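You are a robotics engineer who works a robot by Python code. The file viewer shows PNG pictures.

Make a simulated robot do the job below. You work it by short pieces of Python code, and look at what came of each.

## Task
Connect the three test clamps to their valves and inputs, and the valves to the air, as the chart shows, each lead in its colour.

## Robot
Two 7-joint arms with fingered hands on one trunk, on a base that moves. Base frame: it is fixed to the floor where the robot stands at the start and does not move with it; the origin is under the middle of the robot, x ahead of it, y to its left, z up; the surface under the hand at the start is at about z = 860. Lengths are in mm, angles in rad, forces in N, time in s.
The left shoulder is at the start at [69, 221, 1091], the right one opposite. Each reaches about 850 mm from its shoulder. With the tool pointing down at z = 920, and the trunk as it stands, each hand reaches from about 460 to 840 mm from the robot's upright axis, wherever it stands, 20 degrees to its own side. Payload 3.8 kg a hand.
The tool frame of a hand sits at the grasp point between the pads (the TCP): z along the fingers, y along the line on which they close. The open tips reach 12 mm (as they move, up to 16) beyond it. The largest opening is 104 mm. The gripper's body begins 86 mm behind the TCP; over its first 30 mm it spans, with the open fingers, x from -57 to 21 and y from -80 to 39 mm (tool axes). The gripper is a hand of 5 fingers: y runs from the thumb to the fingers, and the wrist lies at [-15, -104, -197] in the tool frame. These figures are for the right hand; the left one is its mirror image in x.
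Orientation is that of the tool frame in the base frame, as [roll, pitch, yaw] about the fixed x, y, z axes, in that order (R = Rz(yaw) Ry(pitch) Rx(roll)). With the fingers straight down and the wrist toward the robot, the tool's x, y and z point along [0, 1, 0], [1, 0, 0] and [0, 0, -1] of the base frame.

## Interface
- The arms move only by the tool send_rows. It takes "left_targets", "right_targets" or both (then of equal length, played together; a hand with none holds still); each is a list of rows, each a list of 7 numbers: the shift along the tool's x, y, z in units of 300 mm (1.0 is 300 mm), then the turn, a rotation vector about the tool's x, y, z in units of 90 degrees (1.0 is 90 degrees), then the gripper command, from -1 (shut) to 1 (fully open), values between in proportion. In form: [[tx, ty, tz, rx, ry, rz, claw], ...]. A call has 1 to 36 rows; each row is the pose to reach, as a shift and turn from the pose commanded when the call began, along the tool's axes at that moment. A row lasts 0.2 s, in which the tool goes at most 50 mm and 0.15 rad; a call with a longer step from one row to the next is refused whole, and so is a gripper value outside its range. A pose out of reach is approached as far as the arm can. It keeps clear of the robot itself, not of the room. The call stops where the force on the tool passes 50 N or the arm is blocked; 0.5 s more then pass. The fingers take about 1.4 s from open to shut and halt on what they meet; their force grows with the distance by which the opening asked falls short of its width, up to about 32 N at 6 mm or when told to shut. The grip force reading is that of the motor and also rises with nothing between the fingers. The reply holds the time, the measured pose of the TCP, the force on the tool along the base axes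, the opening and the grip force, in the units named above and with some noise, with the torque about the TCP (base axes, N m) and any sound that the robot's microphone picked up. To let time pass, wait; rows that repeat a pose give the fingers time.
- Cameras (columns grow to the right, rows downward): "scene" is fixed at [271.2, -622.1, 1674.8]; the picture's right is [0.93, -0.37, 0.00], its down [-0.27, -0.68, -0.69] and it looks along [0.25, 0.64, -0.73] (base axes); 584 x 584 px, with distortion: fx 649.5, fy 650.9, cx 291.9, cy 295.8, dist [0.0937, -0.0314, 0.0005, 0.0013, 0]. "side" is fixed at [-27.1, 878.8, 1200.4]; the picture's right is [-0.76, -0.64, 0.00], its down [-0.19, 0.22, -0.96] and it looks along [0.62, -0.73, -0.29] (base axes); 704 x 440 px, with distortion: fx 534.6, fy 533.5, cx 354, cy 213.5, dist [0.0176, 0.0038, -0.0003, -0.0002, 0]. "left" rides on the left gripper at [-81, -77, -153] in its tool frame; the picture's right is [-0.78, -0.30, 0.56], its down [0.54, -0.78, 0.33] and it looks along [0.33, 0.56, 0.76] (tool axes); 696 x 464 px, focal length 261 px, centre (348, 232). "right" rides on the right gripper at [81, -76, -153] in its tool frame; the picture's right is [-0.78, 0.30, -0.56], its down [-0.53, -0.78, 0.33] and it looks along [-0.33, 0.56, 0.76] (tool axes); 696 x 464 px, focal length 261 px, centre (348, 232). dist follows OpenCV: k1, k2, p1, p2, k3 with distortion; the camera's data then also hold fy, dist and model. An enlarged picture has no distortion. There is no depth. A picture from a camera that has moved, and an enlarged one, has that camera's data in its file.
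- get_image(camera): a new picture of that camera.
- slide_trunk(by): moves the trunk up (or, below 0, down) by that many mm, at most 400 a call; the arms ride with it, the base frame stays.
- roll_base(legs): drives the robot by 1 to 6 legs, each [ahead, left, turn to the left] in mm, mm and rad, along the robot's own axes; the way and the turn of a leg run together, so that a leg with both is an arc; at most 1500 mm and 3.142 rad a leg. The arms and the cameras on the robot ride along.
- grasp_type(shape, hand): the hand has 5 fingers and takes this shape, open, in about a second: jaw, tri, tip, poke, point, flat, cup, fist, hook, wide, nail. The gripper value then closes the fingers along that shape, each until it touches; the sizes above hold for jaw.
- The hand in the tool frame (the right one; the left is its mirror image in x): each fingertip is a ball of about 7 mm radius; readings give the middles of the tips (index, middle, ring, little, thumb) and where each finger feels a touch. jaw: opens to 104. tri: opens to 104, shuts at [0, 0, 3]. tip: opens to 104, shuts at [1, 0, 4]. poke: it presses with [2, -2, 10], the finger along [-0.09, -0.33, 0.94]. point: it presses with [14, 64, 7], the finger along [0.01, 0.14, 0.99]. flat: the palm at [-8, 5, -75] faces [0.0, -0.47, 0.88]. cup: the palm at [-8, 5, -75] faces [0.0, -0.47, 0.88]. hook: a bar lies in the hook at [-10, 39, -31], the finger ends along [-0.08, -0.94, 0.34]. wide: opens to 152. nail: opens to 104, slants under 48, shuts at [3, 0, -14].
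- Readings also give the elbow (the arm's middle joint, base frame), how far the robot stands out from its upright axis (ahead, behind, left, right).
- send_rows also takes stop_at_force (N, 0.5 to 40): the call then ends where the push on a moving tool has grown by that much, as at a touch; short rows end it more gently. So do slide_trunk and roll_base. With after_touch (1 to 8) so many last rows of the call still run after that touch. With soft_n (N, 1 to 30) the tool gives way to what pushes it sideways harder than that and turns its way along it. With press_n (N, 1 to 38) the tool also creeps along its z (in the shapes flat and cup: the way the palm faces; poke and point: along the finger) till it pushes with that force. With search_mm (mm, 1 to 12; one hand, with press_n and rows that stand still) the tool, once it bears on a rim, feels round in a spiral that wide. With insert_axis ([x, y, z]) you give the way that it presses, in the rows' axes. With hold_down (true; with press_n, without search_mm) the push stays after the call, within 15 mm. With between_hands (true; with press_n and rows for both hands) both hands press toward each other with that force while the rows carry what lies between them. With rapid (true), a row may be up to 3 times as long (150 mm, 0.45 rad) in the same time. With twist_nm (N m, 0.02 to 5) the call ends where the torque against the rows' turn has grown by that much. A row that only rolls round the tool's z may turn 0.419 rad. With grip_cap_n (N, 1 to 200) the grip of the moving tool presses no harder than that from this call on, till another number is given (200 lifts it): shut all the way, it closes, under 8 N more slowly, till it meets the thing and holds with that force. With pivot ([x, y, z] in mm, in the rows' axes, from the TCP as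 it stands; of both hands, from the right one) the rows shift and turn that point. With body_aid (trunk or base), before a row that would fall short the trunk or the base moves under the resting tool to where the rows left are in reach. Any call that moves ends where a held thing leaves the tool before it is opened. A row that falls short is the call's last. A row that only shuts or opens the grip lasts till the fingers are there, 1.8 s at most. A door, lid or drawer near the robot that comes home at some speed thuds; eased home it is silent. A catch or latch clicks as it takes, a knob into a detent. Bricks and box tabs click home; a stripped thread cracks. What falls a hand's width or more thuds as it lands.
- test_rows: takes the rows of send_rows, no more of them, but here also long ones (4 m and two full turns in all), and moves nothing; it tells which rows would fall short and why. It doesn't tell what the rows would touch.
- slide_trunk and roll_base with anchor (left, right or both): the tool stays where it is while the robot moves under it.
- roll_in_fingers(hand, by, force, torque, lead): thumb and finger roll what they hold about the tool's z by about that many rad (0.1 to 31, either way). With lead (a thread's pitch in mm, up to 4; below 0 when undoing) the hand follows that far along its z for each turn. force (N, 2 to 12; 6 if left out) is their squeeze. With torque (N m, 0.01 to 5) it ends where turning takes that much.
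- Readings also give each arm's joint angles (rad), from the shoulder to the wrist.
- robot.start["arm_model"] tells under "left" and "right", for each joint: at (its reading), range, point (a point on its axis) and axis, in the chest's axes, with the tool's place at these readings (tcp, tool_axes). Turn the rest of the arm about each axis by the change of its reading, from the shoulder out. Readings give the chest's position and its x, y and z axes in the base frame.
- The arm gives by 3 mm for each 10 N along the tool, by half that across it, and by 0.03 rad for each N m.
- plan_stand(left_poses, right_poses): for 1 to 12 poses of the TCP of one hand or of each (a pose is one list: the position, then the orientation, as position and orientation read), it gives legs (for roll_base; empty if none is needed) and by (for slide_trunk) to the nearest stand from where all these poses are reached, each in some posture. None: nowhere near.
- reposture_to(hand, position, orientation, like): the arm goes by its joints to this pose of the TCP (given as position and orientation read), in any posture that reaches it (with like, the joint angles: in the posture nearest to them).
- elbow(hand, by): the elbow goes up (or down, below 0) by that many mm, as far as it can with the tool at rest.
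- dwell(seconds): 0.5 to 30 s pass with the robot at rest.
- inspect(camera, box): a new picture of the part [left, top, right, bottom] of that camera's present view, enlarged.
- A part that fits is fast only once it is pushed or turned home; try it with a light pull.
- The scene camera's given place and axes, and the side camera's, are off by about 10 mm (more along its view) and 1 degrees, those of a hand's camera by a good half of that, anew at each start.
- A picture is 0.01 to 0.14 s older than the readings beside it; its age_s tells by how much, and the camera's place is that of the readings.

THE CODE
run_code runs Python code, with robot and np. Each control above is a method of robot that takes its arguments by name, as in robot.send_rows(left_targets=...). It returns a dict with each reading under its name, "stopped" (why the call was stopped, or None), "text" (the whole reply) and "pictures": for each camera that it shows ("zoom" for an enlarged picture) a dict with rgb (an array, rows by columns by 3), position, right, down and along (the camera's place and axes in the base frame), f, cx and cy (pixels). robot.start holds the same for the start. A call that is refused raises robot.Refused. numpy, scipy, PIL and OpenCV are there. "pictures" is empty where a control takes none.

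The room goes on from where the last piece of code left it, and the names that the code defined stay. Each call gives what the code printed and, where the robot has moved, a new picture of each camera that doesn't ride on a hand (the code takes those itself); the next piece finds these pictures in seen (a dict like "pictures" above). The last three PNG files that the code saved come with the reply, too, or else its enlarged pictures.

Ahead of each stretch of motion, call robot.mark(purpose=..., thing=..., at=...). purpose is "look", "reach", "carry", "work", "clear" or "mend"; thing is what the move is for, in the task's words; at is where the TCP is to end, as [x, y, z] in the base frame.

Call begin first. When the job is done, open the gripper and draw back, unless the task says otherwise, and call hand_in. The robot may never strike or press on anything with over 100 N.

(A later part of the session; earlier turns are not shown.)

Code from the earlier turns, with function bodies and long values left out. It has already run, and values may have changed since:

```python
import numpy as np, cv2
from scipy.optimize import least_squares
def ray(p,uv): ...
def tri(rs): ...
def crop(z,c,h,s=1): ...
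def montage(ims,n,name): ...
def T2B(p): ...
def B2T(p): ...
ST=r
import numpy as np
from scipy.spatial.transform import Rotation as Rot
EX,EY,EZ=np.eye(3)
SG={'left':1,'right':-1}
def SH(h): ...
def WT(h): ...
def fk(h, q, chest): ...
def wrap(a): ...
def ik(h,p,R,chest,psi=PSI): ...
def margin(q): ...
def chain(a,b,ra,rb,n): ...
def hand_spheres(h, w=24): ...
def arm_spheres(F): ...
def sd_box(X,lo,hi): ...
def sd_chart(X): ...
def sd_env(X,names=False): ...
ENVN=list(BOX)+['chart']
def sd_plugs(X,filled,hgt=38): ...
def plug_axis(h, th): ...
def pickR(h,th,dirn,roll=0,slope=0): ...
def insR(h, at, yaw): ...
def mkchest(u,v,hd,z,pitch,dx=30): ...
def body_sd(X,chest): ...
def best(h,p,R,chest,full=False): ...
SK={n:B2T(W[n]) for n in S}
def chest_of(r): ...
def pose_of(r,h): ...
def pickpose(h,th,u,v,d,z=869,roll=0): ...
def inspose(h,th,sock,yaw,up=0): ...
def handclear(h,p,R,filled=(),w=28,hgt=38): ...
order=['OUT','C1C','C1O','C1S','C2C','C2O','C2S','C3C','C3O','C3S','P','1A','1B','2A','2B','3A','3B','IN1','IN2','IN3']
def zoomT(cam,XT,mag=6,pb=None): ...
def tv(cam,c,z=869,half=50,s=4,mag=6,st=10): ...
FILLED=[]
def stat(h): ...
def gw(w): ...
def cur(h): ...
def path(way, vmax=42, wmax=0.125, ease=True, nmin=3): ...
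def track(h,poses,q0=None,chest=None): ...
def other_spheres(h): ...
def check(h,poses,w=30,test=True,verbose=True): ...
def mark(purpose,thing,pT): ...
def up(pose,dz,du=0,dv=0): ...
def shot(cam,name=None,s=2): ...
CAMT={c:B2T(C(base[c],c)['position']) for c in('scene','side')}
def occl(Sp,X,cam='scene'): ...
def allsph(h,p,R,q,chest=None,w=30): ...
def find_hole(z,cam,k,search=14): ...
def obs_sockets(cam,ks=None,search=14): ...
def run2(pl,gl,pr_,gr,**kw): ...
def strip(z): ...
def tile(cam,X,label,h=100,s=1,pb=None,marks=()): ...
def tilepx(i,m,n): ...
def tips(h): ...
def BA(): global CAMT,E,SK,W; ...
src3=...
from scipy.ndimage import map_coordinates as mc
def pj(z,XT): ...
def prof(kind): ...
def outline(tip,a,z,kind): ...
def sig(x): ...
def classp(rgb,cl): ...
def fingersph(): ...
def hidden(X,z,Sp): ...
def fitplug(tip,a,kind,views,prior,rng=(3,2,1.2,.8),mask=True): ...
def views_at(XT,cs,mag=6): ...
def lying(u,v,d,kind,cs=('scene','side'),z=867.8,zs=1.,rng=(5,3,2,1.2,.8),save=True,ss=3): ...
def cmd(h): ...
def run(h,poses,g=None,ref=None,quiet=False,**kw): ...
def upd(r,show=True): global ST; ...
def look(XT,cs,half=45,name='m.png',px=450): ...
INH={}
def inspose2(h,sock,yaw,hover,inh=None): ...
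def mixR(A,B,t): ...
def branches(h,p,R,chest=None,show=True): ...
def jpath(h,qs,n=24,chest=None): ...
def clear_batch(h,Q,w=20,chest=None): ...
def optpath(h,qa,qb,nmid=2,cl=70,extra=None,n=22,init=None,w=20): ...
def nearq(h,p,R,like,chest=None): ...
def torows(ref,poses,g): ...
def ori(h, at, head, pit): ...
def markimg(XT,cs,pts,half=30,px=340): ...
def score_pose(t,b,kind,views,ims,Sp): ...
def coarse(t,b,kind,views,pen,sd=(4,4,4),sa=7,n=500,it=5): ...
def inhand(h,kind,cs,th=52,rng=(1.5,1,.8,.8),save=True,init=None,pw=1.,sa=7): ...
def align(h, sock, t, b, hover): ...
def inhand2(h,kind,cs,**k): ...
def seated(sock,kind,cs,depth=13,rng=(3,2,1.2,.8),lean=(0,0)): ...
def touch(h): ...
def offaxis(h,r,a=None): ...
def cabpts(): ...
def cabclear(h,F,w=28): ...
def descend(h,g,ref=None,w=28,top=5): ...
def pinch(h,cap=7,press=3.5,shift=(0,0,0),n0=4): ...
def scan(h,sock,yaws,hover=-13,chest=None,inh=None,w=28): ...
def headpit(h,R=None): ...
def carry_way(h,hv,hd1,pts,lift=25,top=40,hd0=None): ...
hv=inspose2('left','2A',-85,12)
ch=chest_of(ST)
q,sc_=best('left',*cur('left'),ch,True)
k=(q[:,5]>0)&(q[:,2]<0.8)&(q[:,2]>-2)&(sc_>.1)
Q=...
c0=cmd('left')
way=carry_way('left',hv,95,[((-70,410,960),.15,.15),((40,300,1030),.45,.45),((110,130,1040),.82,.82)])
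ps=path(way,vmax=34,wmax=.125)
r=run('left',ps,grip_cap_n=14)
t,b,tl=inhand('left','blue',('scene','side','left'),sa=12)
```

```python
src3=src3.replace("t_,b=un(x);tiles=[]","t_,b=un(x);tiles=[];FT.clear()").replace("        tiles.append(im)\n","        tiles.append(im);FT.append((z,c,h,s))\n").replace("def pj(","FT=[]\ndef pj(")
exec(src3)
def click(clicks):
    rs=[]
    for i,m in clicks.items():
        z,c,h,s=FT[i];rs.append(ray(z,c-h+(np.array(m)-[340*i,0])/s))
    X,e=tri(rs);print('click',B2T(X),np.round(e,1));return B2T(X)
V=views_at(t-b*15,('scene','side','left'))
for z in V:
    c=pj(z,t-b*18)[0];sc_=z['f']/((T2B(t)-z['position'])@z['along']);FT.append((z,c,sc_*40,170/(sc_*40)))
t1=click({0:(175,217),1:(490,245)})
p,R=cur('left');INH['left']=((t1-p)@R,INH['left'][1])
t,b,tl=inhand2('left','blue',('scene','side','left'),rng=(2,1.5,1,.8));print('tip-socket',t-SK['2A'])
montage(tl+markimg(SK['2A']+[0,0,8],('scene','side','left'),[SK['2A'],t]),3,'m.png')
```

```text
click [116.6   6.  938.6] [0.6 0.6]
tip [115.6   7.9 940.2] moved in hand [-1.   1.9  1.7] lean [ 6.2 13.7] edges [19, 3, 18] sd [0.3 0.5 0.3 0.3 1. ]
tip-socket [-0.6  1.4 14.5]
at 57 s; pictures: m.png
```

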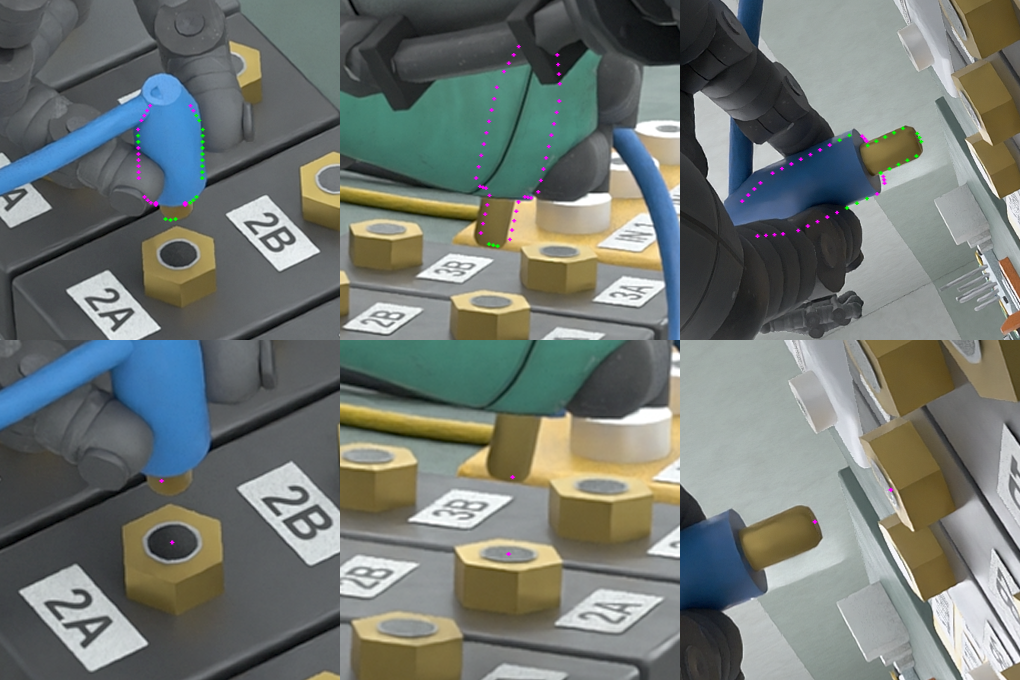

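```python
def ishand(z):return min(np.linalg.norm(B2T(z['position'])-CAMT[c]) for c in CAMT)>30
def fitplug(tip,a,kind,views,prior,rng=(3,2,1.2,.8),mask=True,pts=(),zmin=None,hs=1.5):
    tip=np.array(tip,float);a=np.array(a,float);a/=np.linalg.norm(a);Sp=fingersph();ims=[cv2.GaussianBlur(z['rgb'].astype('f4'),(0,0),1.) for z in views]
    e1=np.cross(a,[.3,.5,.8]);e1/=np.linalg.norm(e1);e2=np.cross(a,e1);x=np.zeros(5+3*len(views));hd=[ishand(z) and len(views)>1 for z in views]
    def un(x):
        b=a+e1*x[3]/25+e2*x[4]/25;b/=np.linalg.norm(b);return tip-a*20+x[:3]+b*20,b
    def off(x,i):return x[5+3*i:8+3*i]*hd[i]
    for rg in rng:
        t_,b=un(x);M=[]
        for i,(z,im) in enumerate(zip(views,ims)):
            X,N,L=outline(t_+off(x,i),b,z,kind);u=pj(z,X);d=pj(z,X+N)-u;sc_=np.linalg.norm(d,axis=1);d/=sc_[:,None]
            ts=np.arange(-rg-1,rg+1.01,.1);U=u[:,None]+d[:,None]*(ts[None]*sc_[:,None])[...,None]
            col=np.stack([mc(im[...,j],[U[...,1],U[...,0]],order=1,cval=np.nan) for j in range(3)],-1)
            pin=(L==0)|(L==4);Pp=np.where(pin[:,None],classp(col,'silver' if kind=='yellow' else 'brass'),classp(col,kind))
            cs=np.cumsum(np.c_[np.zeros(len(X)),Pp],1);k=9;dd=((cs[:,k:-k]-cs[:,:-2*k])-(cs[:,2*k:]-cs[:,k:-k]))/k;tm=(ts[0]-.05+.1*np.arange(cs.shape[1]))[k:-k]
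            dd=np.nan_to_num(dd,nan=0);j=(dd*np.exp(-.3*(tm/rg)**2)).argmax(1);q=dd[np.arange(len(X)),j];te=tm[j]
            gr=np.nan_to_num(np.linalg.norm(np.gradient(col,axis=1),axis=2));w_=gr**2*np.exp(-((ts[None]-te[:,None])/.45)**2);te=(w_*ts).sum(1)/(w_.sum(1)+1e-9)
            ok=(q>.45)&(~hidden(X,z,Sp) if mask else True)
            if zmin is not None:ok&=X[:,2]>zmin+1
            M.append((ok,u+d*(te*sc_)[:,None],d,sc_))
        def res(x):
            t_,b=un(x);r=[prior(t_,b),x[5:]/hs]
            for i,(z,(ok,ue,d,sc_)) in enumerate(zip(views,M)):
                X,N,L=outline(t_+off(x,i),b,z,kind);e=((((pj(z,X)-ue)*d).sum(1)/sc_)/np.where(L==2,.8,.45))[ok];f=1.5*rg
                r.append(np.sign(e)*f*np.sqrt(np.log1p((e/f)**2)))
            for i,s,uv in pts:
                z=views[i];sc_=z['f']/((T2B(t_)-z['position'])@z['along']);r.append((pj(z,t_+off(x,i)-b*s)[0]-uv)/sc_/.3)
            return np.concatenate(r)
        sol=least_squares(res,x);x=sol.x
    t_,b=un(x);tiles=[];FT.clear()
    for i,(z,(ok,ue,d,sc_)) in enumerate(zip(views,M)):
        c=pj(z,t_-b*18)[0];h=sc_.mean()*40;s=170/h;im=crop(z,c,h,s);im=cv2.resize(im,(340,340));im=(255*(im/255.)**.75).astype(np.uint8).copy()
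        X,N,L=outline(t_+off(x,i),b,z,kind)
        for u,o_ in zip(pj(z,X),ok):
            pt=((u-c+h)*s*16).astype(int);cv2.circle(im,(int(pt[0]),int(pt[1])),20,(0,255,0) if o_ else (255,0,255),-1,cv2.LINE_AA,4)
        tiles.append(im);FT.append((z,c,h,s))
    global HOFF;HOFF=[off(x,i) for i in range(len(views)) if hd[i]]
    sd=np.sqrt(np.diag(np.linalg.pinv(sol.jac.T@sol.jac)))[:5]
    return t_,b,tiles,[int(m[0].sum()) for m in M],sd
def refit(h,kind,clicks,rng=(2,1.2,.8)):
    # clicks: list of (tile, distance from the pin's tip, montage pixel)
    V=[f[0] for f in FT];pts=[(i,s,FT[i][1]-FT[i][2]+(np.array(m)-[340*i,0])/FT[i][3]) for i,s,m in clicks]
    p,R=cur(h);t0,a0=INH[h];tw=p+R@t0;aw=R@a0;f=np.array(ST[h+'_fingertips']);mw=p+R@(f[0]+f[4])/2
    def prior(t,b):
        d=mw-t;al=-(d@b);return np.r_[(d+b*al)/3,(al-29)/5,np.cross(b,aw)/np.radians(20)]
    def r0(x):
        t=x[:3];b=aw+x[3:]/30;b=b/np.linalg.norm(b)
        return np.concatenate([prior(t,b),[x[3:]@aw]]+[(pj(V[i],t-b*s)[0]-uv)/(V[i]['f']/((T2B(t)-V[i]['position'])@V[i]['along']))/.5 for i,s,uv in pts])
    x=least_squares(r0,np.r_[tw,0,0,0]).x;b=aw+x[3:]/30;b/=np.linalg.norm(b)
    t,b,tl,n,sd=fitplug(x[:3],b,kind,V,prior,rng,pts=pts);INH[h]=((t-p)@R,b@R)
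    print('tip',t,'lean',np.degrees(b[:2]),'theta %.1f'%np.degrees(np.arctan2(INH[h][1][0]*-SG[h],INH[h][1][2])),'edges',n,'sd',sd,'hand offset',HOFF);return t,b,tl
t,b,tl=refit('left','blue',[(0,49,(160,90)),(1,0,(490,243))]);print('tip-socket',t-SK['2A']);montage(tl,3,'m.png')
```

```text
tip [117.2   6.7 939.8] lean [7.9 7.8] theta 77.6 edges [17, 3, 22] sd [0.2 0.2 0.2 0.2 0.2] hand offset [array([-1.1,  1.5,  0.4])]
tip-socket [ 0.9  0.2 14.1]
at 57 s; pictures: m.png
```

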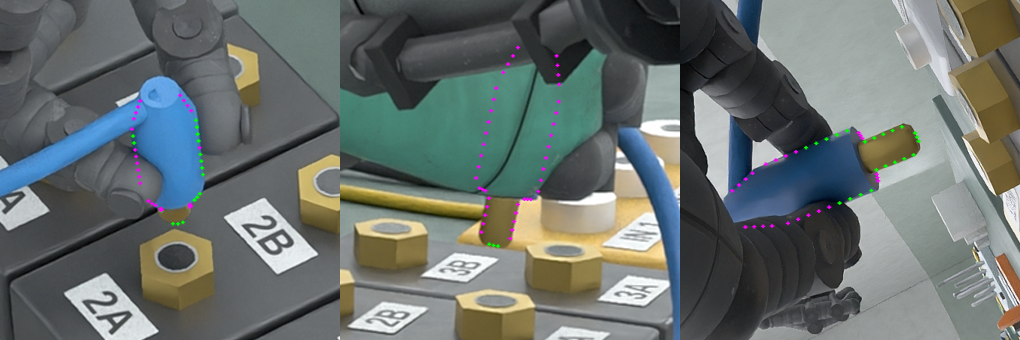

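```python
def clr(h,pose,dz=0,w=26,skip=None):
    p,R=pose;p=p+[0,0,dz];Hs=hand_spheres(h,w);X=Hs[:,:3]@R.T+p;D=(sd_env(X,True)-Hs[:,3:])[2:];j=np.unravel_index(D.argmin(),D.shape)
    ds=(sd_plugs(X,[k for k in order if k!=skip],7)-Hs[:,3]-2)[2:];dp=sd_plugs(X,[k for k in FILLED if k!=skip],38)-Hs[:,3]
    print('clear env %.0f %s %s | nuts %.0f %s | plugs %.0f %s'%(D.min(),ENVN[j[1]],Hs[j[0]+2,:3].round(),ds.min(),Hs[ds.argmin()+2,:3].round(),dp.min(),Hs[dp.argmin(),:3].round()))
tg=align('left','2A',t,b,3.5);clr('left',tg,-19,skip='2A')
ps=path([cur('left'),tg],vmax=6,wmax=.06);check('left',ps+[up(tg,-19)],15);
```

```text
clear env -5 panel [ -85.  -83. -162.] | nuts -2 [ -5. -30. -90.] | plugs 139 [ -6.  31. -79.]
7 rows; min: hand -5@6, plugs 137@0, arm 35@6, other 450@6, body 185@6, joint% 38@6 panel  jump 0.07 qend [0.87, 0.57, -1.0, 0.94, -0.72, 1.62, -0.1]
   test: every row is in reach
at 57 s; pictures: scene, side
```

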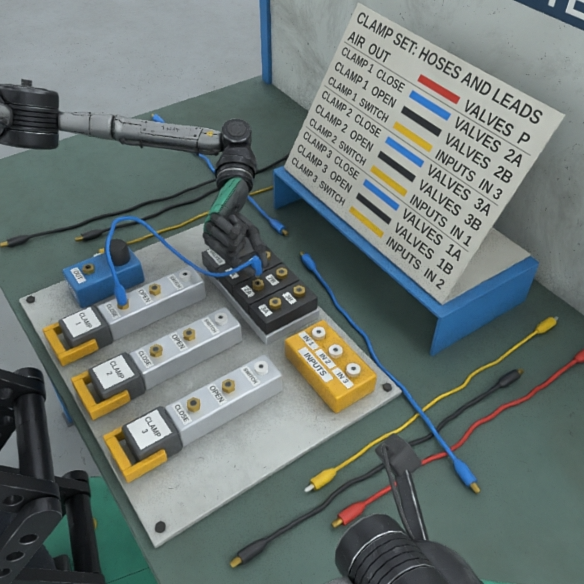

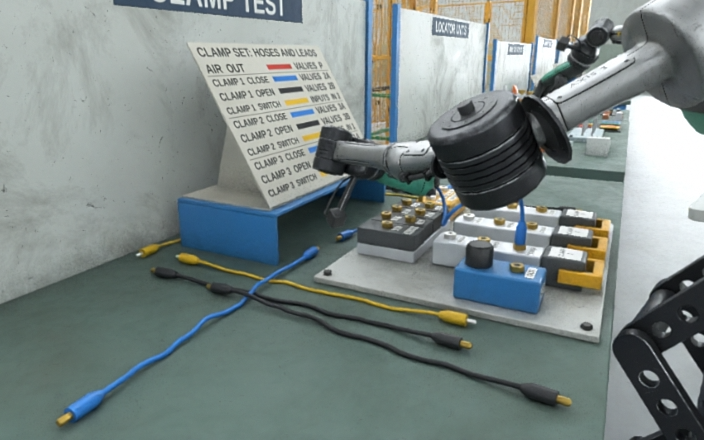

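```python
def align(h,sock,t,b,hover,to=None):
    p,R=cur(h);to=-EZ if to is None else np.array(to)/np.linalg.norm(to);ax=np.cross(b,to);dR=Rot.from_rotvec(ax/np.linalg.norm(ax)*np.arcsin(np.linalg.norm(ax))).as_matrix()
    return SK[sock]+[0,0,hover]-dR@(t-p),dR@R
to=np.array([np.radians(4),np.radians(7),-1])
tg=align('left','2A',t,b,3,to);clr('left',(tg[0]+[1.8,3.2,0],tg[1]),-19,skip='2A')
r=run('left',path([cur('left'),tg],vmax=5,wmax=.05),ref=cur('left'));offaxis('left',r)
t,b,tl=inhand2('left','blue',('scene','side','left'),rng=(2,1.5,1,.8));print('tip-socket',t-SK['2A'],HOFF)
montage(tl+markimg(SK['2A']+[0,0,8],('scene','side','left'),[SK['2A'],t]),3,'m.png')
```

```text
clear env 14 valves [ -2.  23. -13.] | nuts 10 [ -3. -24. -36.] | plugs 138 [ -6.  31. -79.]
t 58.1 stopped: None
  > left_touch: [[-0.5, 5.1, 2.6], -, -, -, [0.7, -11.1, 2.9]]
left pinch [111.9   3.  956.8] w 3.1 gf 6.5 F [-0.5  1.   0.1] q [0.88, 0.65, -0.98, 1.15, -0.82, 1.53, 0.05] m 0.48 elbow [ -78.1  358.9 1103. ] armclear 55
   err [-0.4  0.5  1.6] [-0.2  0.4 -0. ]
   contact angles (+ outward) [-28. -13.] tips [-0.9  8.9  5. ] [  0.7 -16.    3.9] gap 25.0
tip [115.9   7.6 928.3] moved in hand [ 0.3  0.6 -2. ] lean [1.9 7.8] edges [20, 11, 21] sd [0.3 0.4 0.3 0.3 0.8]
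tip-socket [-0.3  1.1  2.6] [array([-1.4,  1.3,  2.5])]
at 58 s; pictures: scene, side, m.png
```

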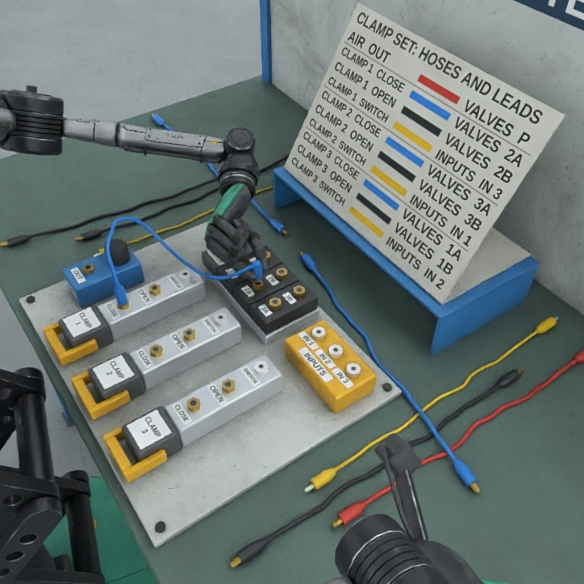

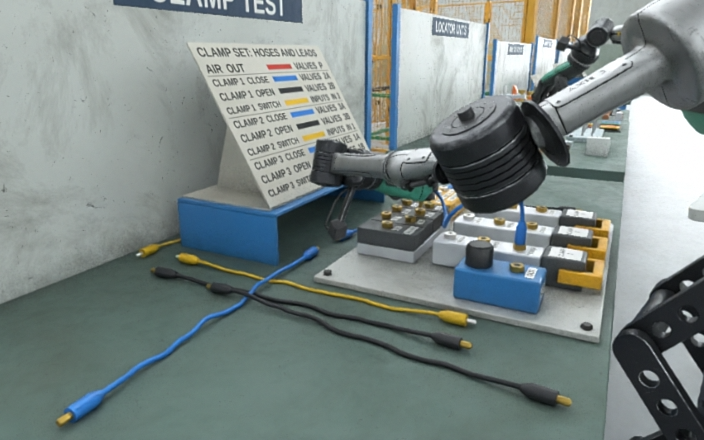

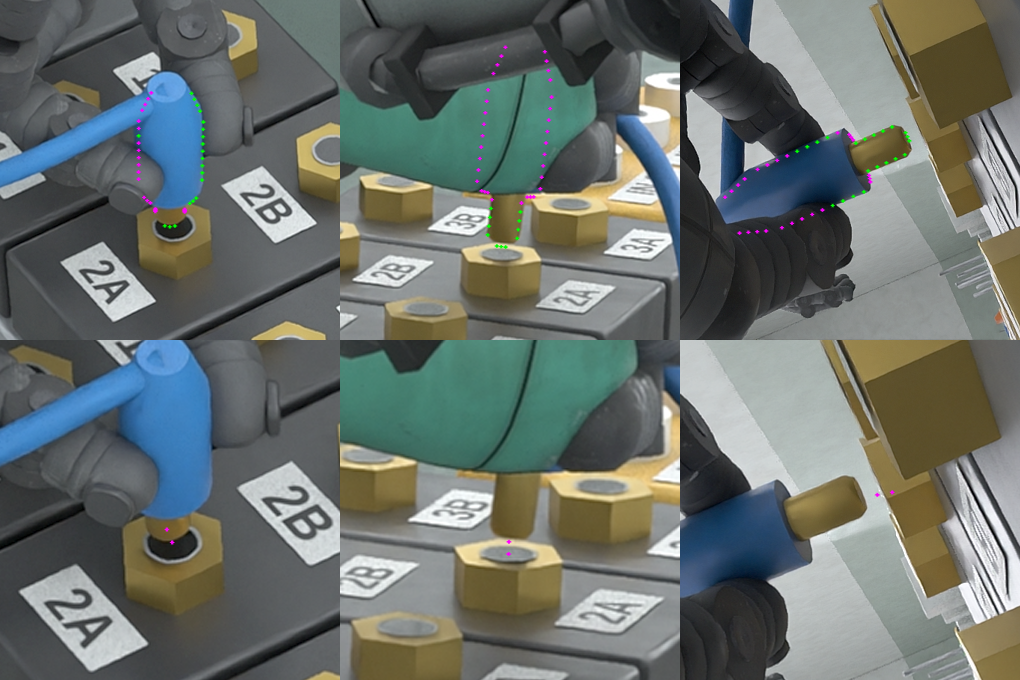

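```python
c0=cmd('left');mark('work','blue lead into VALVES 2A',c0[0]-[0,0,17])
ps=[(c0[0]+d,c0[1]) for d in([.5,-.3,-3],[.5,-.3,-6],[1,.8,-8],[1.5,2.2,-10],[1.5,2.8,-12])]
r=run('left',ps,stop_at_force=4);offaxis('left',r)
t,b,tl=seated('2A','blue',('scene','side','left'),6,lean=(2,4));montage(tl,3,'m.png')
```

```text
t 59.7 stopped: stopped in row 5 (left hand): the force on the tool changed by as much as was asked; the commanded pose now lies on the row's line, as far along as the tool got
  > left_touch: [[-1.4, 4.5, 4.2], -, -, -, [1.0, -9.9, 2.8]]
left pinch [112.    4.2 948.4] w 2.6 gf 9.7 F [-0.5 -0.9  0.4] q [0.87, 0.64, -0.98, 1.12, -0.82, 1.53, 0.03] m 0.47 elbow [ -78.1  357.3 1097.8] armclear 50
   err [-1.8 -1.1  5.2] [-0.2  0.4 -0. ]
   contact angles (+ outward) [-10. -16.] tips [-0.9  8.9  5. ] [  3.  -14.6   3.8] gap 23.9
2A depth 6.1 lean [ 1.5 -0.7] edges [23, 3, 12] sd [0.4 0.7 0.8 0.3 1.5]
at 60 s; pictures: scene, side, m.png
```

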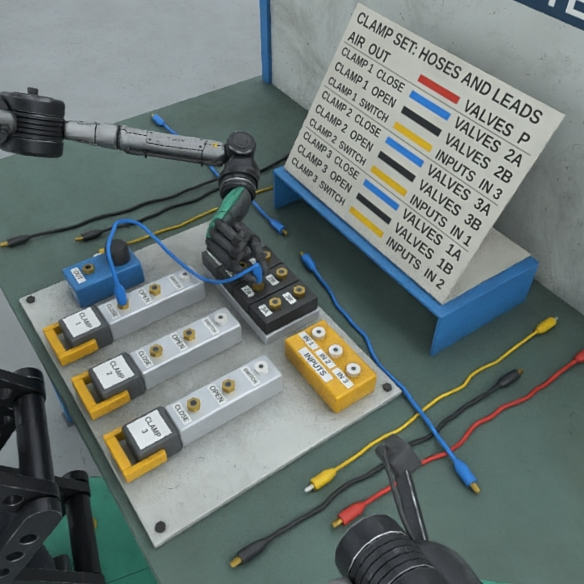

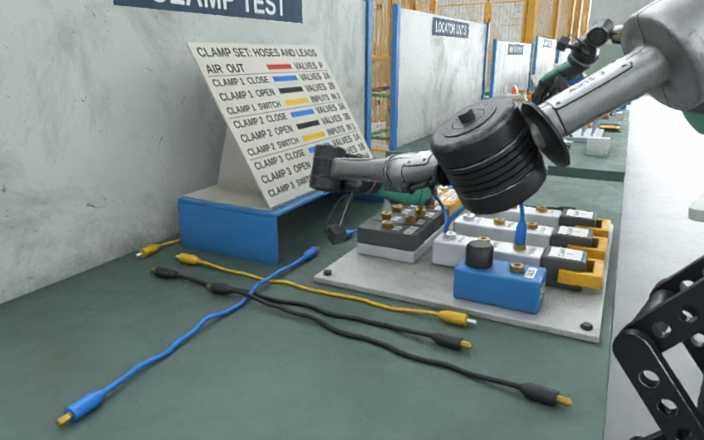

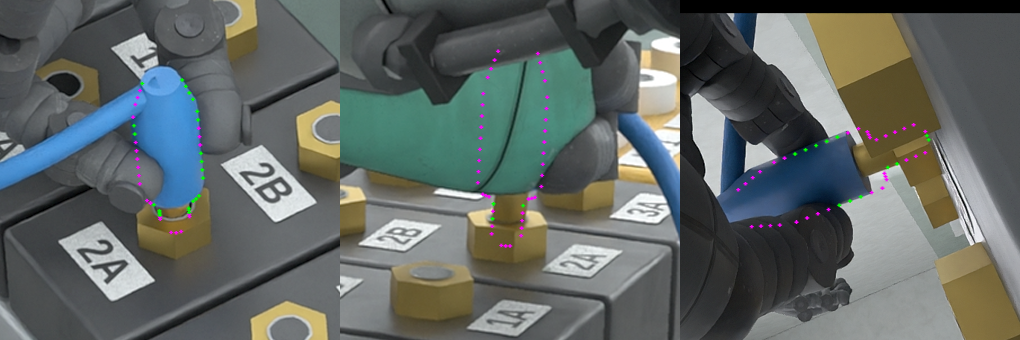

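```python
c0=cur('left')
ps=[c0]+[(c0[0]+[.5,.5,-d],c0[1]) for d in(1,3.5,6,8.5,11,13,15)]
r=run('left',ps,g=-1,ref=c0,stop_at_force=16,grip_cap_n=25);offaxis('left',r)
t,b,tl=seated('2A','blue',('scene','side','left'),12);montage(tl,3,'m.png')
```

```text
t 61.7 stopped: None
  > left_touch: [[-0.8, 7.1, 2.9], -, -, -, [7.1, -6.6, 1.6]]
left pinch [113.6   5.6 940.4] w 0.7 gf 24.5 F [ 0.4 -1.4 14. ] q [0.87, 0.62, -0.98, 1.08, -0.82, 1.55, -0.0] m 0.46 elbow [ -75.3  349.7 1099.5] armclear 46
   err [1.1 1.  7. ] [-0.6  0.   0.1]
   contact angles (+ outward) [-33.  -2.] tips [-0.7 10.   5.4] [  5.8 -11.5   1.4] gap 22.8
2A depth 14.8 lean [  1.3 -10.9] edges [13, 3, 1] sd [0.4 0.6 0.3 0.6 1.4]
at 62 s; pictures: scene, side, m.png
```

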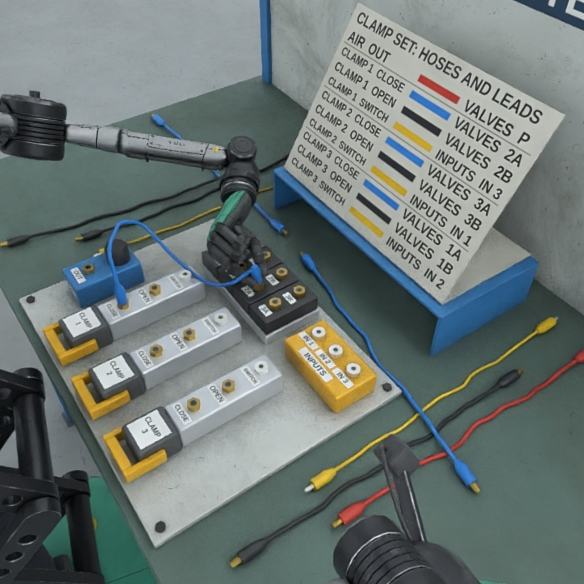

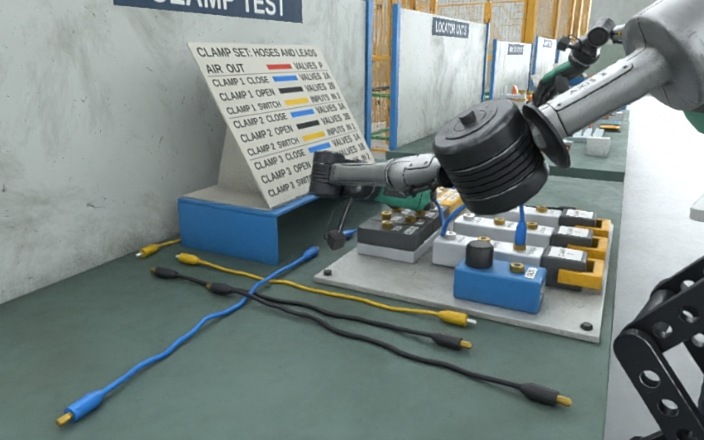

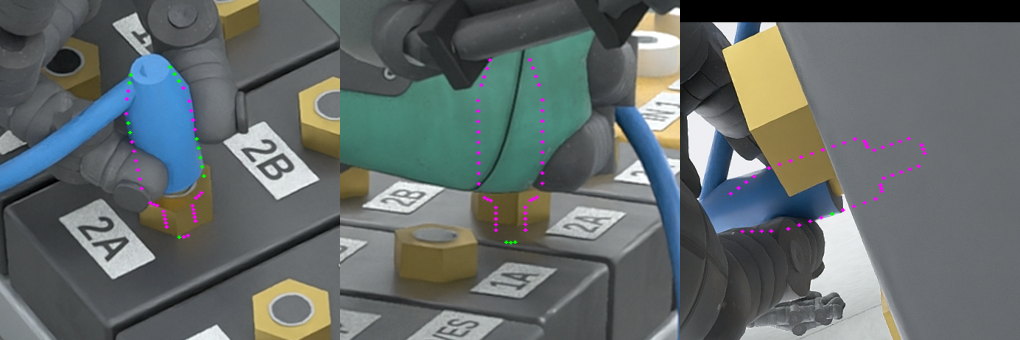

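```python
t,b,tl=seated('2A','blue',('scene',),7,lean=(5,-3))
montage(markimg(SK['2A']+[0,0,15],('scene','side','left'),[SK['2A'],SK['2A']+[0,0,36],SK['2A']+[0,0,42.5]],half=35,px=520),3,'m.png');print(ST['left_ft_torque'])
```

```text
2A depth 9.0 lean [ 3.8 -3.7] edges [19] sd [0.5 0.9 1.1 0.5 1.6]
[-0.11, 0.12, 0.01]
at 62 s; pictures: m.png
```

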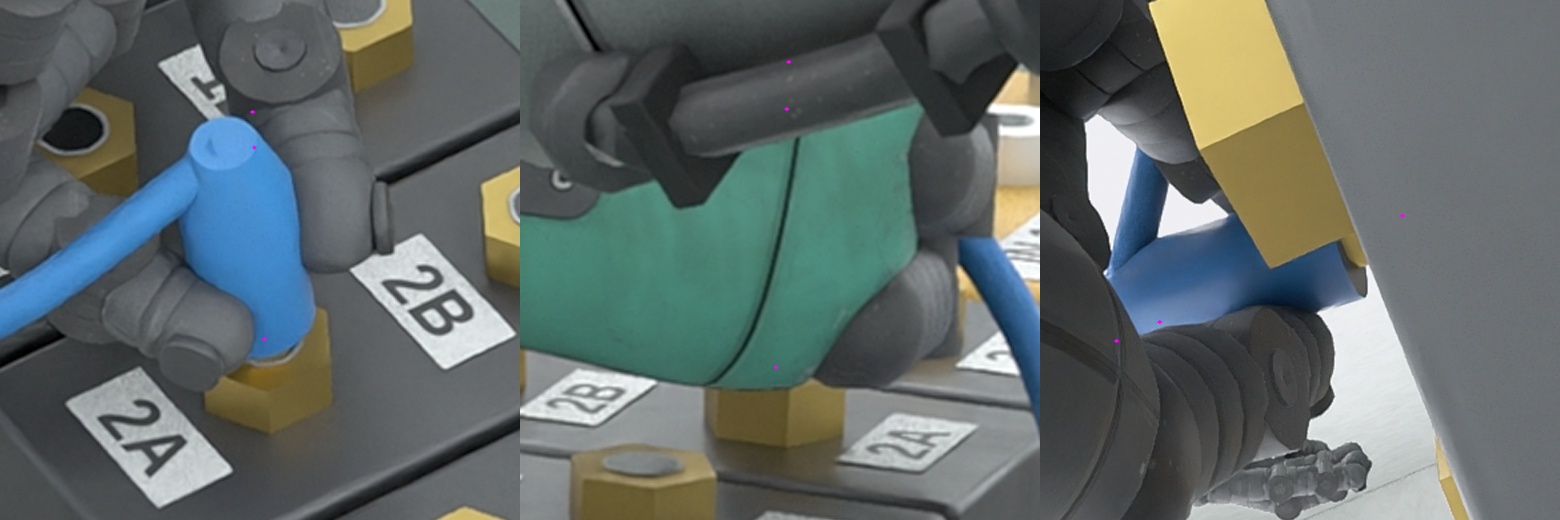

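```python
c0=cmd('left')
ps=[(c0[0]+d,c0[1]) for d in([1.5,-.7,0],[3,-1.5,-.5],[3.5,-1.8,-2],[3.5,-1.8,-3.5])]
r=run('left',ps,stop_at_force=9);offaxis('left',r)
montage(markimg(SK['2A']+[0,0,15],('scene','side','left'),[SK['2A'],SK['2A']+[0,0,36],SK['2A']+[0,0,42.5]],half=35,px=450),3,'m.png');print(ST['left_ft_torque'])
```

```text
t 62.8 stopped: None
  > left_touch: [[-0.4, 9.3, 3.3], -, -, -, [7.2, -4.9, 0.7]]
left pinch [115.9   4.  938.9] w 0.8 gf 24.8 F [-5.7  0.3 16.5] q [0.88, 0.6, -0.99, 1.04, -0.83, 1.56, -0.01] m 0.45 elbow [ -73.1  345.2 1099. ] armclear 42
   err [-1.2  0.2  2. ] [-0.2  0.1 -0.2]
   contact angles (+ outward) [-55. -20.] tips [ 0.4 10.8  6.2] [  7.5 -10.    1.8] gap 22.4
[-0.1, 0.19, 0.02]
at 63 s; pictures: scene, side, m.png
```

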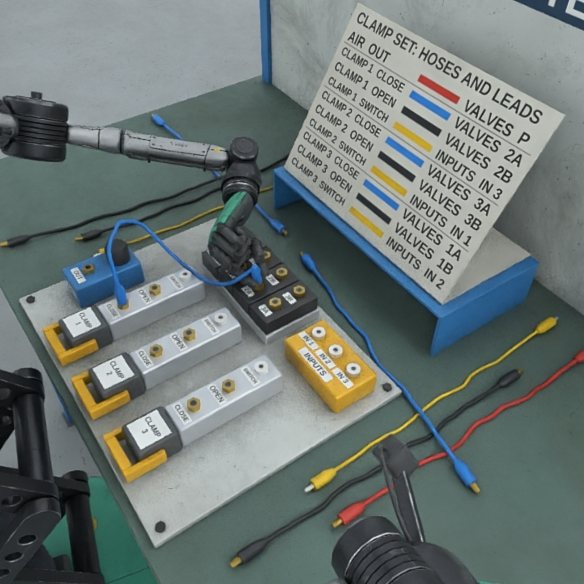

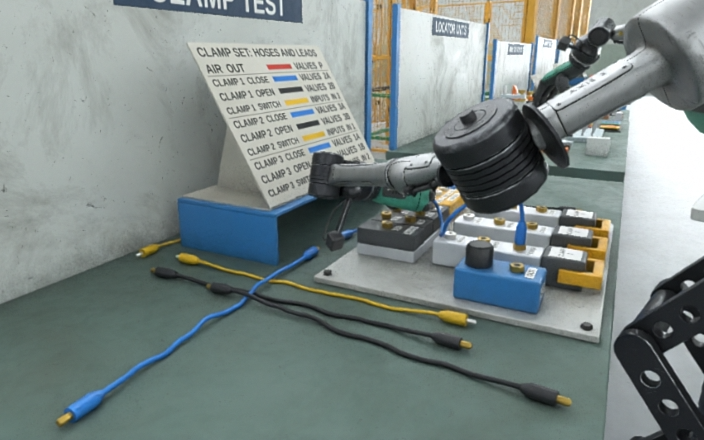

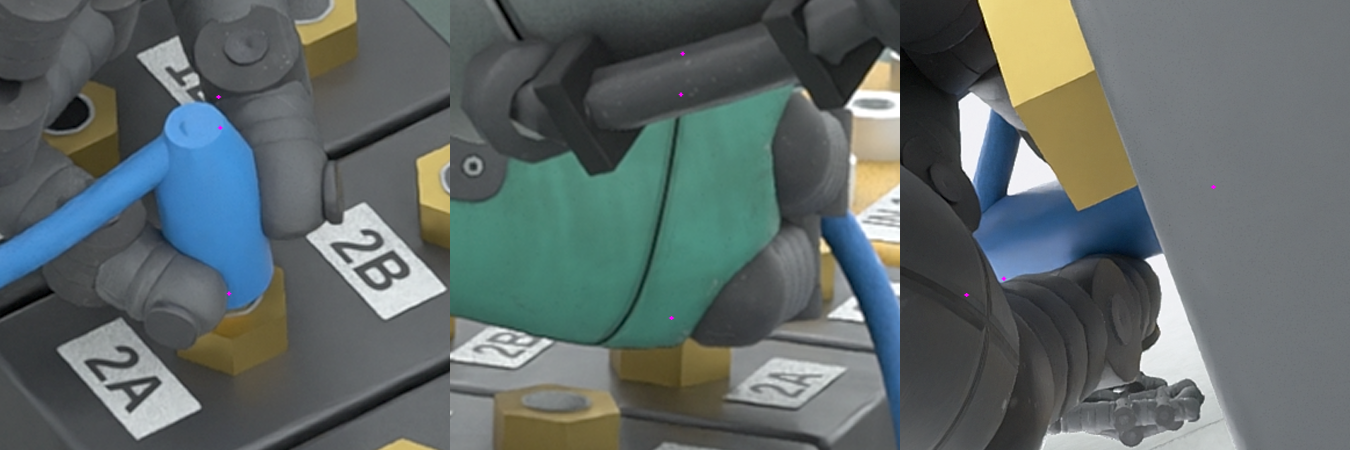

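```python
c0=cmd('left');mark('mend','blue lead in VALVES 2A',SK['2A']+[0,0,27])
def regrip_pose(h,sock,th,yaw,zp,off=(0,0,0)):
    R=insR(h,plug_axis(h,np.radians(th)),np.radians(yaw));return SK[sock]+[0,0,zp]+np.array(off)-R@np.array([0,-1.5,3.3]),R
p,R=cur('left');yaw=np.degrees(np.arctan2(R[1,2],R[0,2]));print(yaw)
tg=regrip_pose('left','2A',54,yaw,26,(-1,1,0));clr('left',tg,-10,skip='2A')
un=(c0[0]+[-2.5,1,8],c0[1])
ps=[(c0[0]+[-1.5,.5,4],c0[1]),un,un]+path([un,tg],vmax=5,wmax=.08)
r=run('left',ps,g=[-1,gw(12),gw(24)]+[gw(27)]*(len(ps)-3))
t,b,tl=seated('2A','blue',('scene','side','left'),7);print(HOFF)
montage(tl+markimg(SK['2A']+[0,0,20],('scene','side','left'),[SK['2A'],SK['2A']+[0,0,42.5]],half=40),3,'m.png')
```

```text
-86.2133862062247
clear env 24 valves [ -2.  23. -13.] | nuts 24 [ -3. -24. -36.] | plugs 143 [ -6.  31. -79.]
t 65.5 stopped: None
left pinch [113.6   8.1 945.5] w 26.5 gf 0.0 F [-0.7  0.4 -0.8] q [1.0, 0.65, -1.09, 1.19, -0.97, 1.52, 0.32] m 0.48 elbow [ -59.   350.8 1122.8] armclear 77
   err [-0.2  1.1 -5.8] [ 0.5 -0.1 -0.3]
2A depth 6.3 lean [3.3 7.4] edges [28, 26, 26] sd [0.1 0.2 0.2 0.3 0.5]
[array([-0.2,  1.1,  1.6])]
at 66 s; pictures: scene, side, m.png
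```

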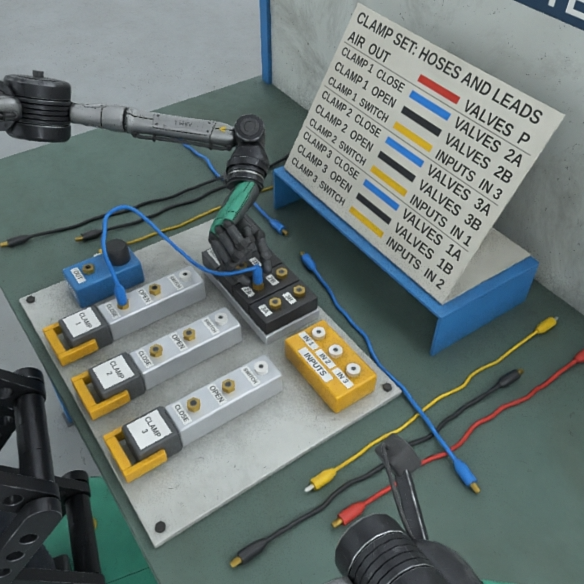

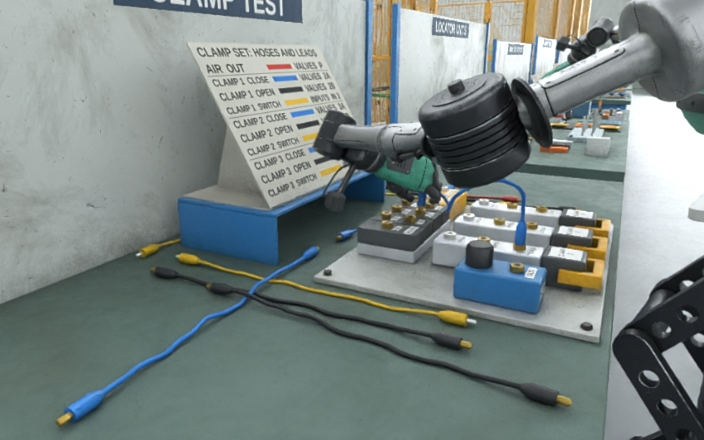

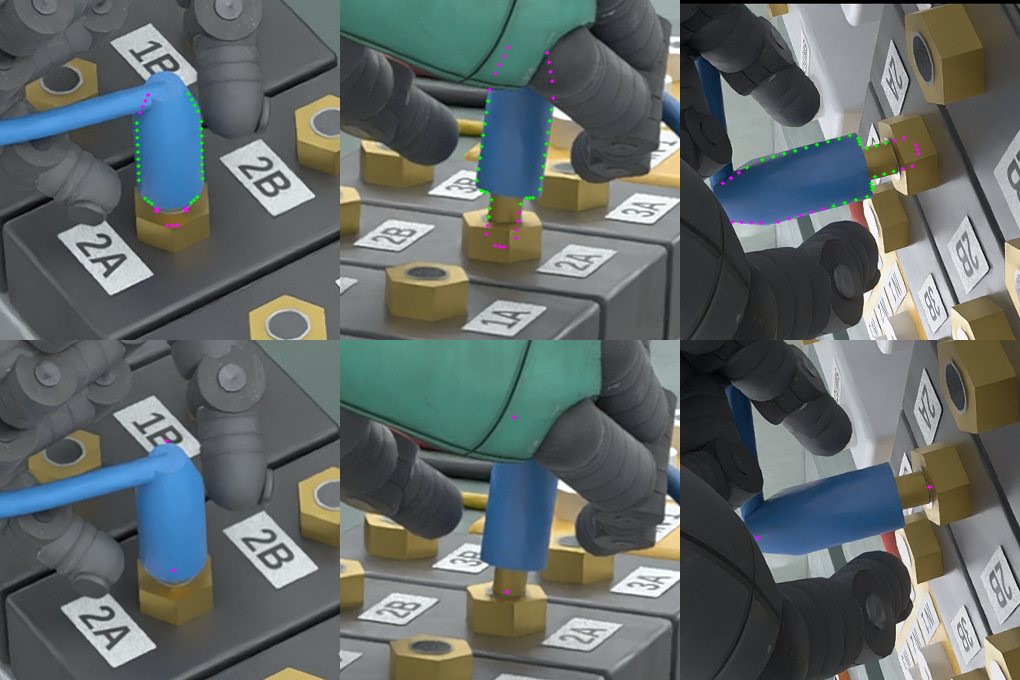

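```python
c0=cur('left');tg=(c0[0]+[0,-3.5,7],c0[1])
ps=path([c0,tg],vmax=4)
r=run('left',ps+[tg]*3,g=[gw(27)]*(len(ps)-1)+[gw(22)]+[-1]*3,ref=c0,grip_cap_n=13)
INH['left']=(np.array([-25,-1.5,21.]),plug_axis('left',np.radians(58)));offaxis('left',r)
t,b,tl=seated('2A','blue',('scene','side','left'),6.5,lean=(3,6));print(HOFF);montage(tl,3,'m.png')
```

```text
t 68.3 stopped: None
  > left_mean force: [0.79, 0.83, 0.35]
  > left_touch: [[-1.4, 7.1, 2.2], -, -, -, [-1.1, -7.5, 1.5]]
  > right_mean force: [-0.11, 0.02, -0.09]
left pinch [113.2   3.5 950.8] w 19.0 gf 13.2 F [1.2 0.1 0.1] q [1.01, 0.65, -1.09, 1.2, -0.96, 1.52, 0.34] m 0.49 elbow [ -58.1  352.  1125.5] armclear 80
   err [-0.4 -1.1 -1.7] [-0.1 -0.1 -0. ]
   contact angles (+ outward) [ 4. -4.] tips [-1.2 12.3  1.5] [ -0.3 -14.9   1.9] gap 27.2
2A depth 6.2 lean [5.4 6.1] edges [21, 23, 27] sd [0.1 0.2 0.2 0.3 0.5]
[array([0.4, 0.9, 1.1])]
at 68 s; pictures: scene, side, m.png
```

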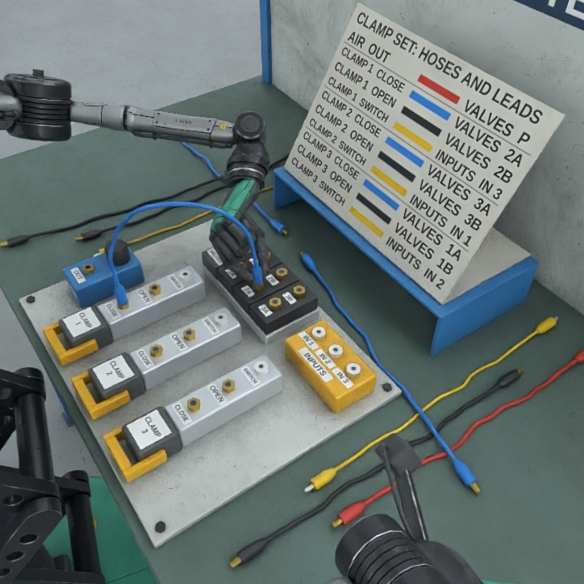

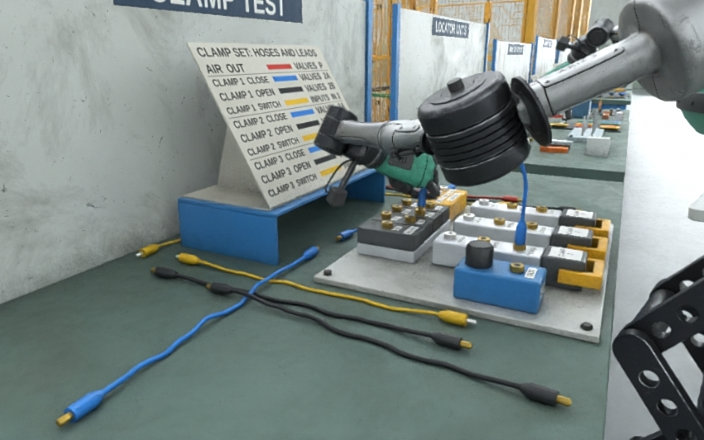

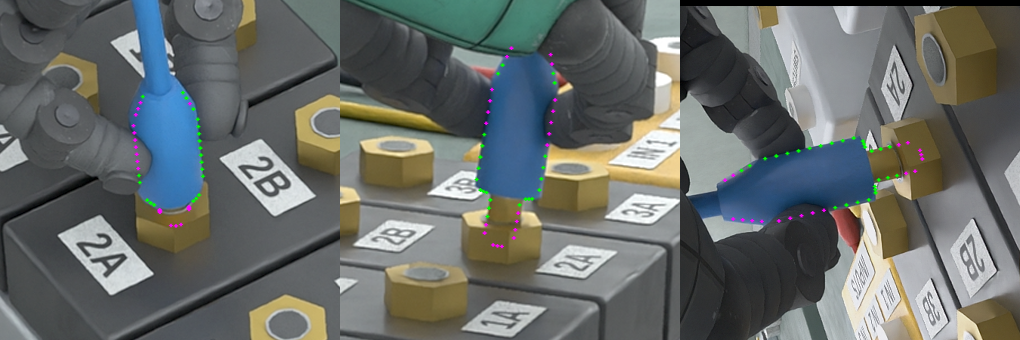

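```python
c0=cmd('left');mark('work','blue lead into VALVES 2A',c0[0]-[0,0,7])
ps=[(c0[0]+d,c0[1]) for d in([2,2,0],[3,3.2,-2],[3.3,3.5,-4.5],[3.6,3.8,-7],[3.8,4,-9.5],[4,4,-12],[4,4,-14.5])]
r=run('left',ps,stop_at_force=17,grip_cap_n=16);offaxis('left',r)
t,b,tl=seated('2A','blue',('scene','side','left'),11);print(HOFF);montage(tl,3,'m.png')
```

```text
t 70.3 stopped: None
  > left_touch: [[-1.0, 9.7, 2.8], -, -, -, [2.5, -5.5, 0.1]]
left pinch [116.8   6.1 945. ] w 15.4 gf 15.8 F [-3.9  0.6 14. ] q [1.01, 0.63, -1.09, 1.15, -0.96, 1.54, 0.3] m 0.47 elbow [ -56.9  349.6 1121.8] armclear 73
   err [-0.8 -2.5  6.9] [-0.6 -0.1 -0.1]
   contact angles (+ outward) [ 3. -6.] tips [-0.6 13.2  2.2] [  2.6 -11.    0.9] gap 24.4
2A depth 9.2 lean [1.1 1.6] edges [24, 14, 24] sd [0.1 0.2 0.2 0.3 0.9]
[array([0.2, 0.9, 0.6])]
at 70 s; pictures: scene, side, m.png
```

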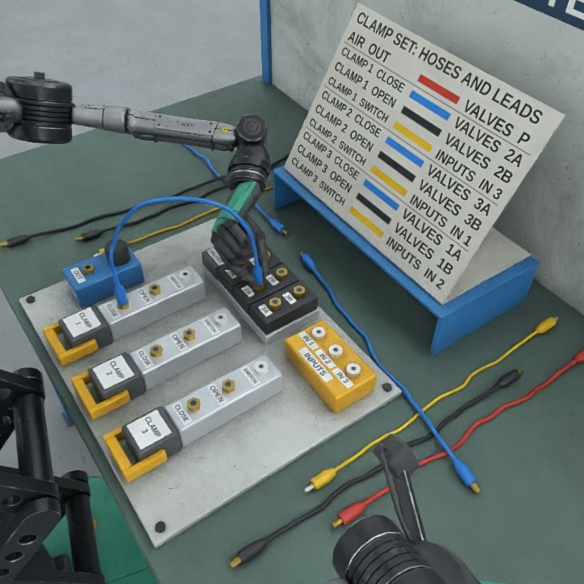

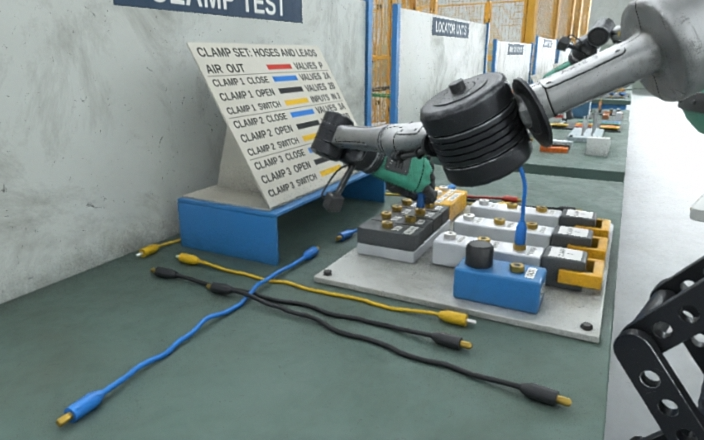

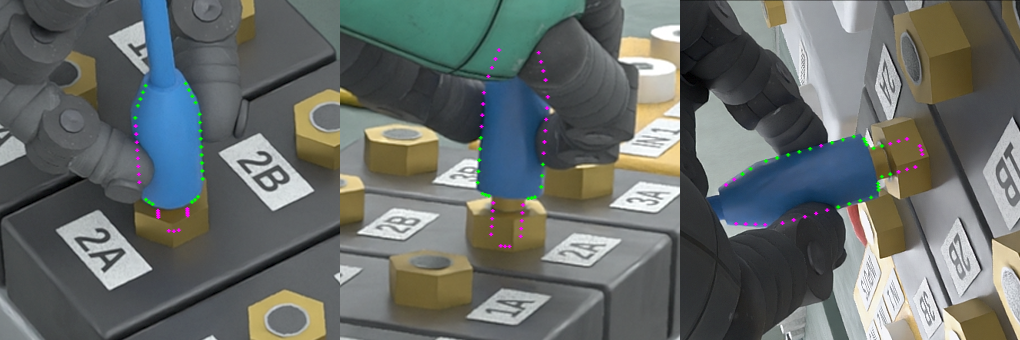

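```python
c0=cur('left')
ps=[(c0[0]+d,c0[1]) for d in([-.3,0,-1.5],[-.6,0,-3],[-.8,0,-4.5],[-.8,0,-6])]
r=run('left',ps,ref=c0,stop_at_force=10,grip_cap_n=22);offaxis('left',r)
t,b,tl=seated('2A','blue',('scene','side','left'),12);print(HOFF);montage(tl,3,'m.png')
```

```text
t 71.3 stopped: None
  > left_touch: [[-0.2, 10.0, 3.5], -, -, -, [2.7, -6.6, 1.2]]
  > heard: snap
left pinch [118.    8.6 939.9] w 14.6 gf 22.2 F [-0.8  0.7 15.8] q [1.0, 0.63, -1.09, 1.14, -0.96, 1.53, 0.29] m 0.48 elbow [ -60.3  345.9 1121.7] armclear 70
   err [1.9 2.5 0.9] [ 0.  -0.1  0.1]
   contact angles (+ outward) [9. 3.] tips [-1.  12.9  3.5] [  2.6 -11.    0.9] gap 24.3
2A depth 13.3 lean [ 0.6 -0. ] edges [24, 14, 20] sd [0.1 0.2 0.2 0.3 0.9]
[array([-0.2,  1.2,  0.8])]
at 71 s; pictures: scene, side, m.png
```

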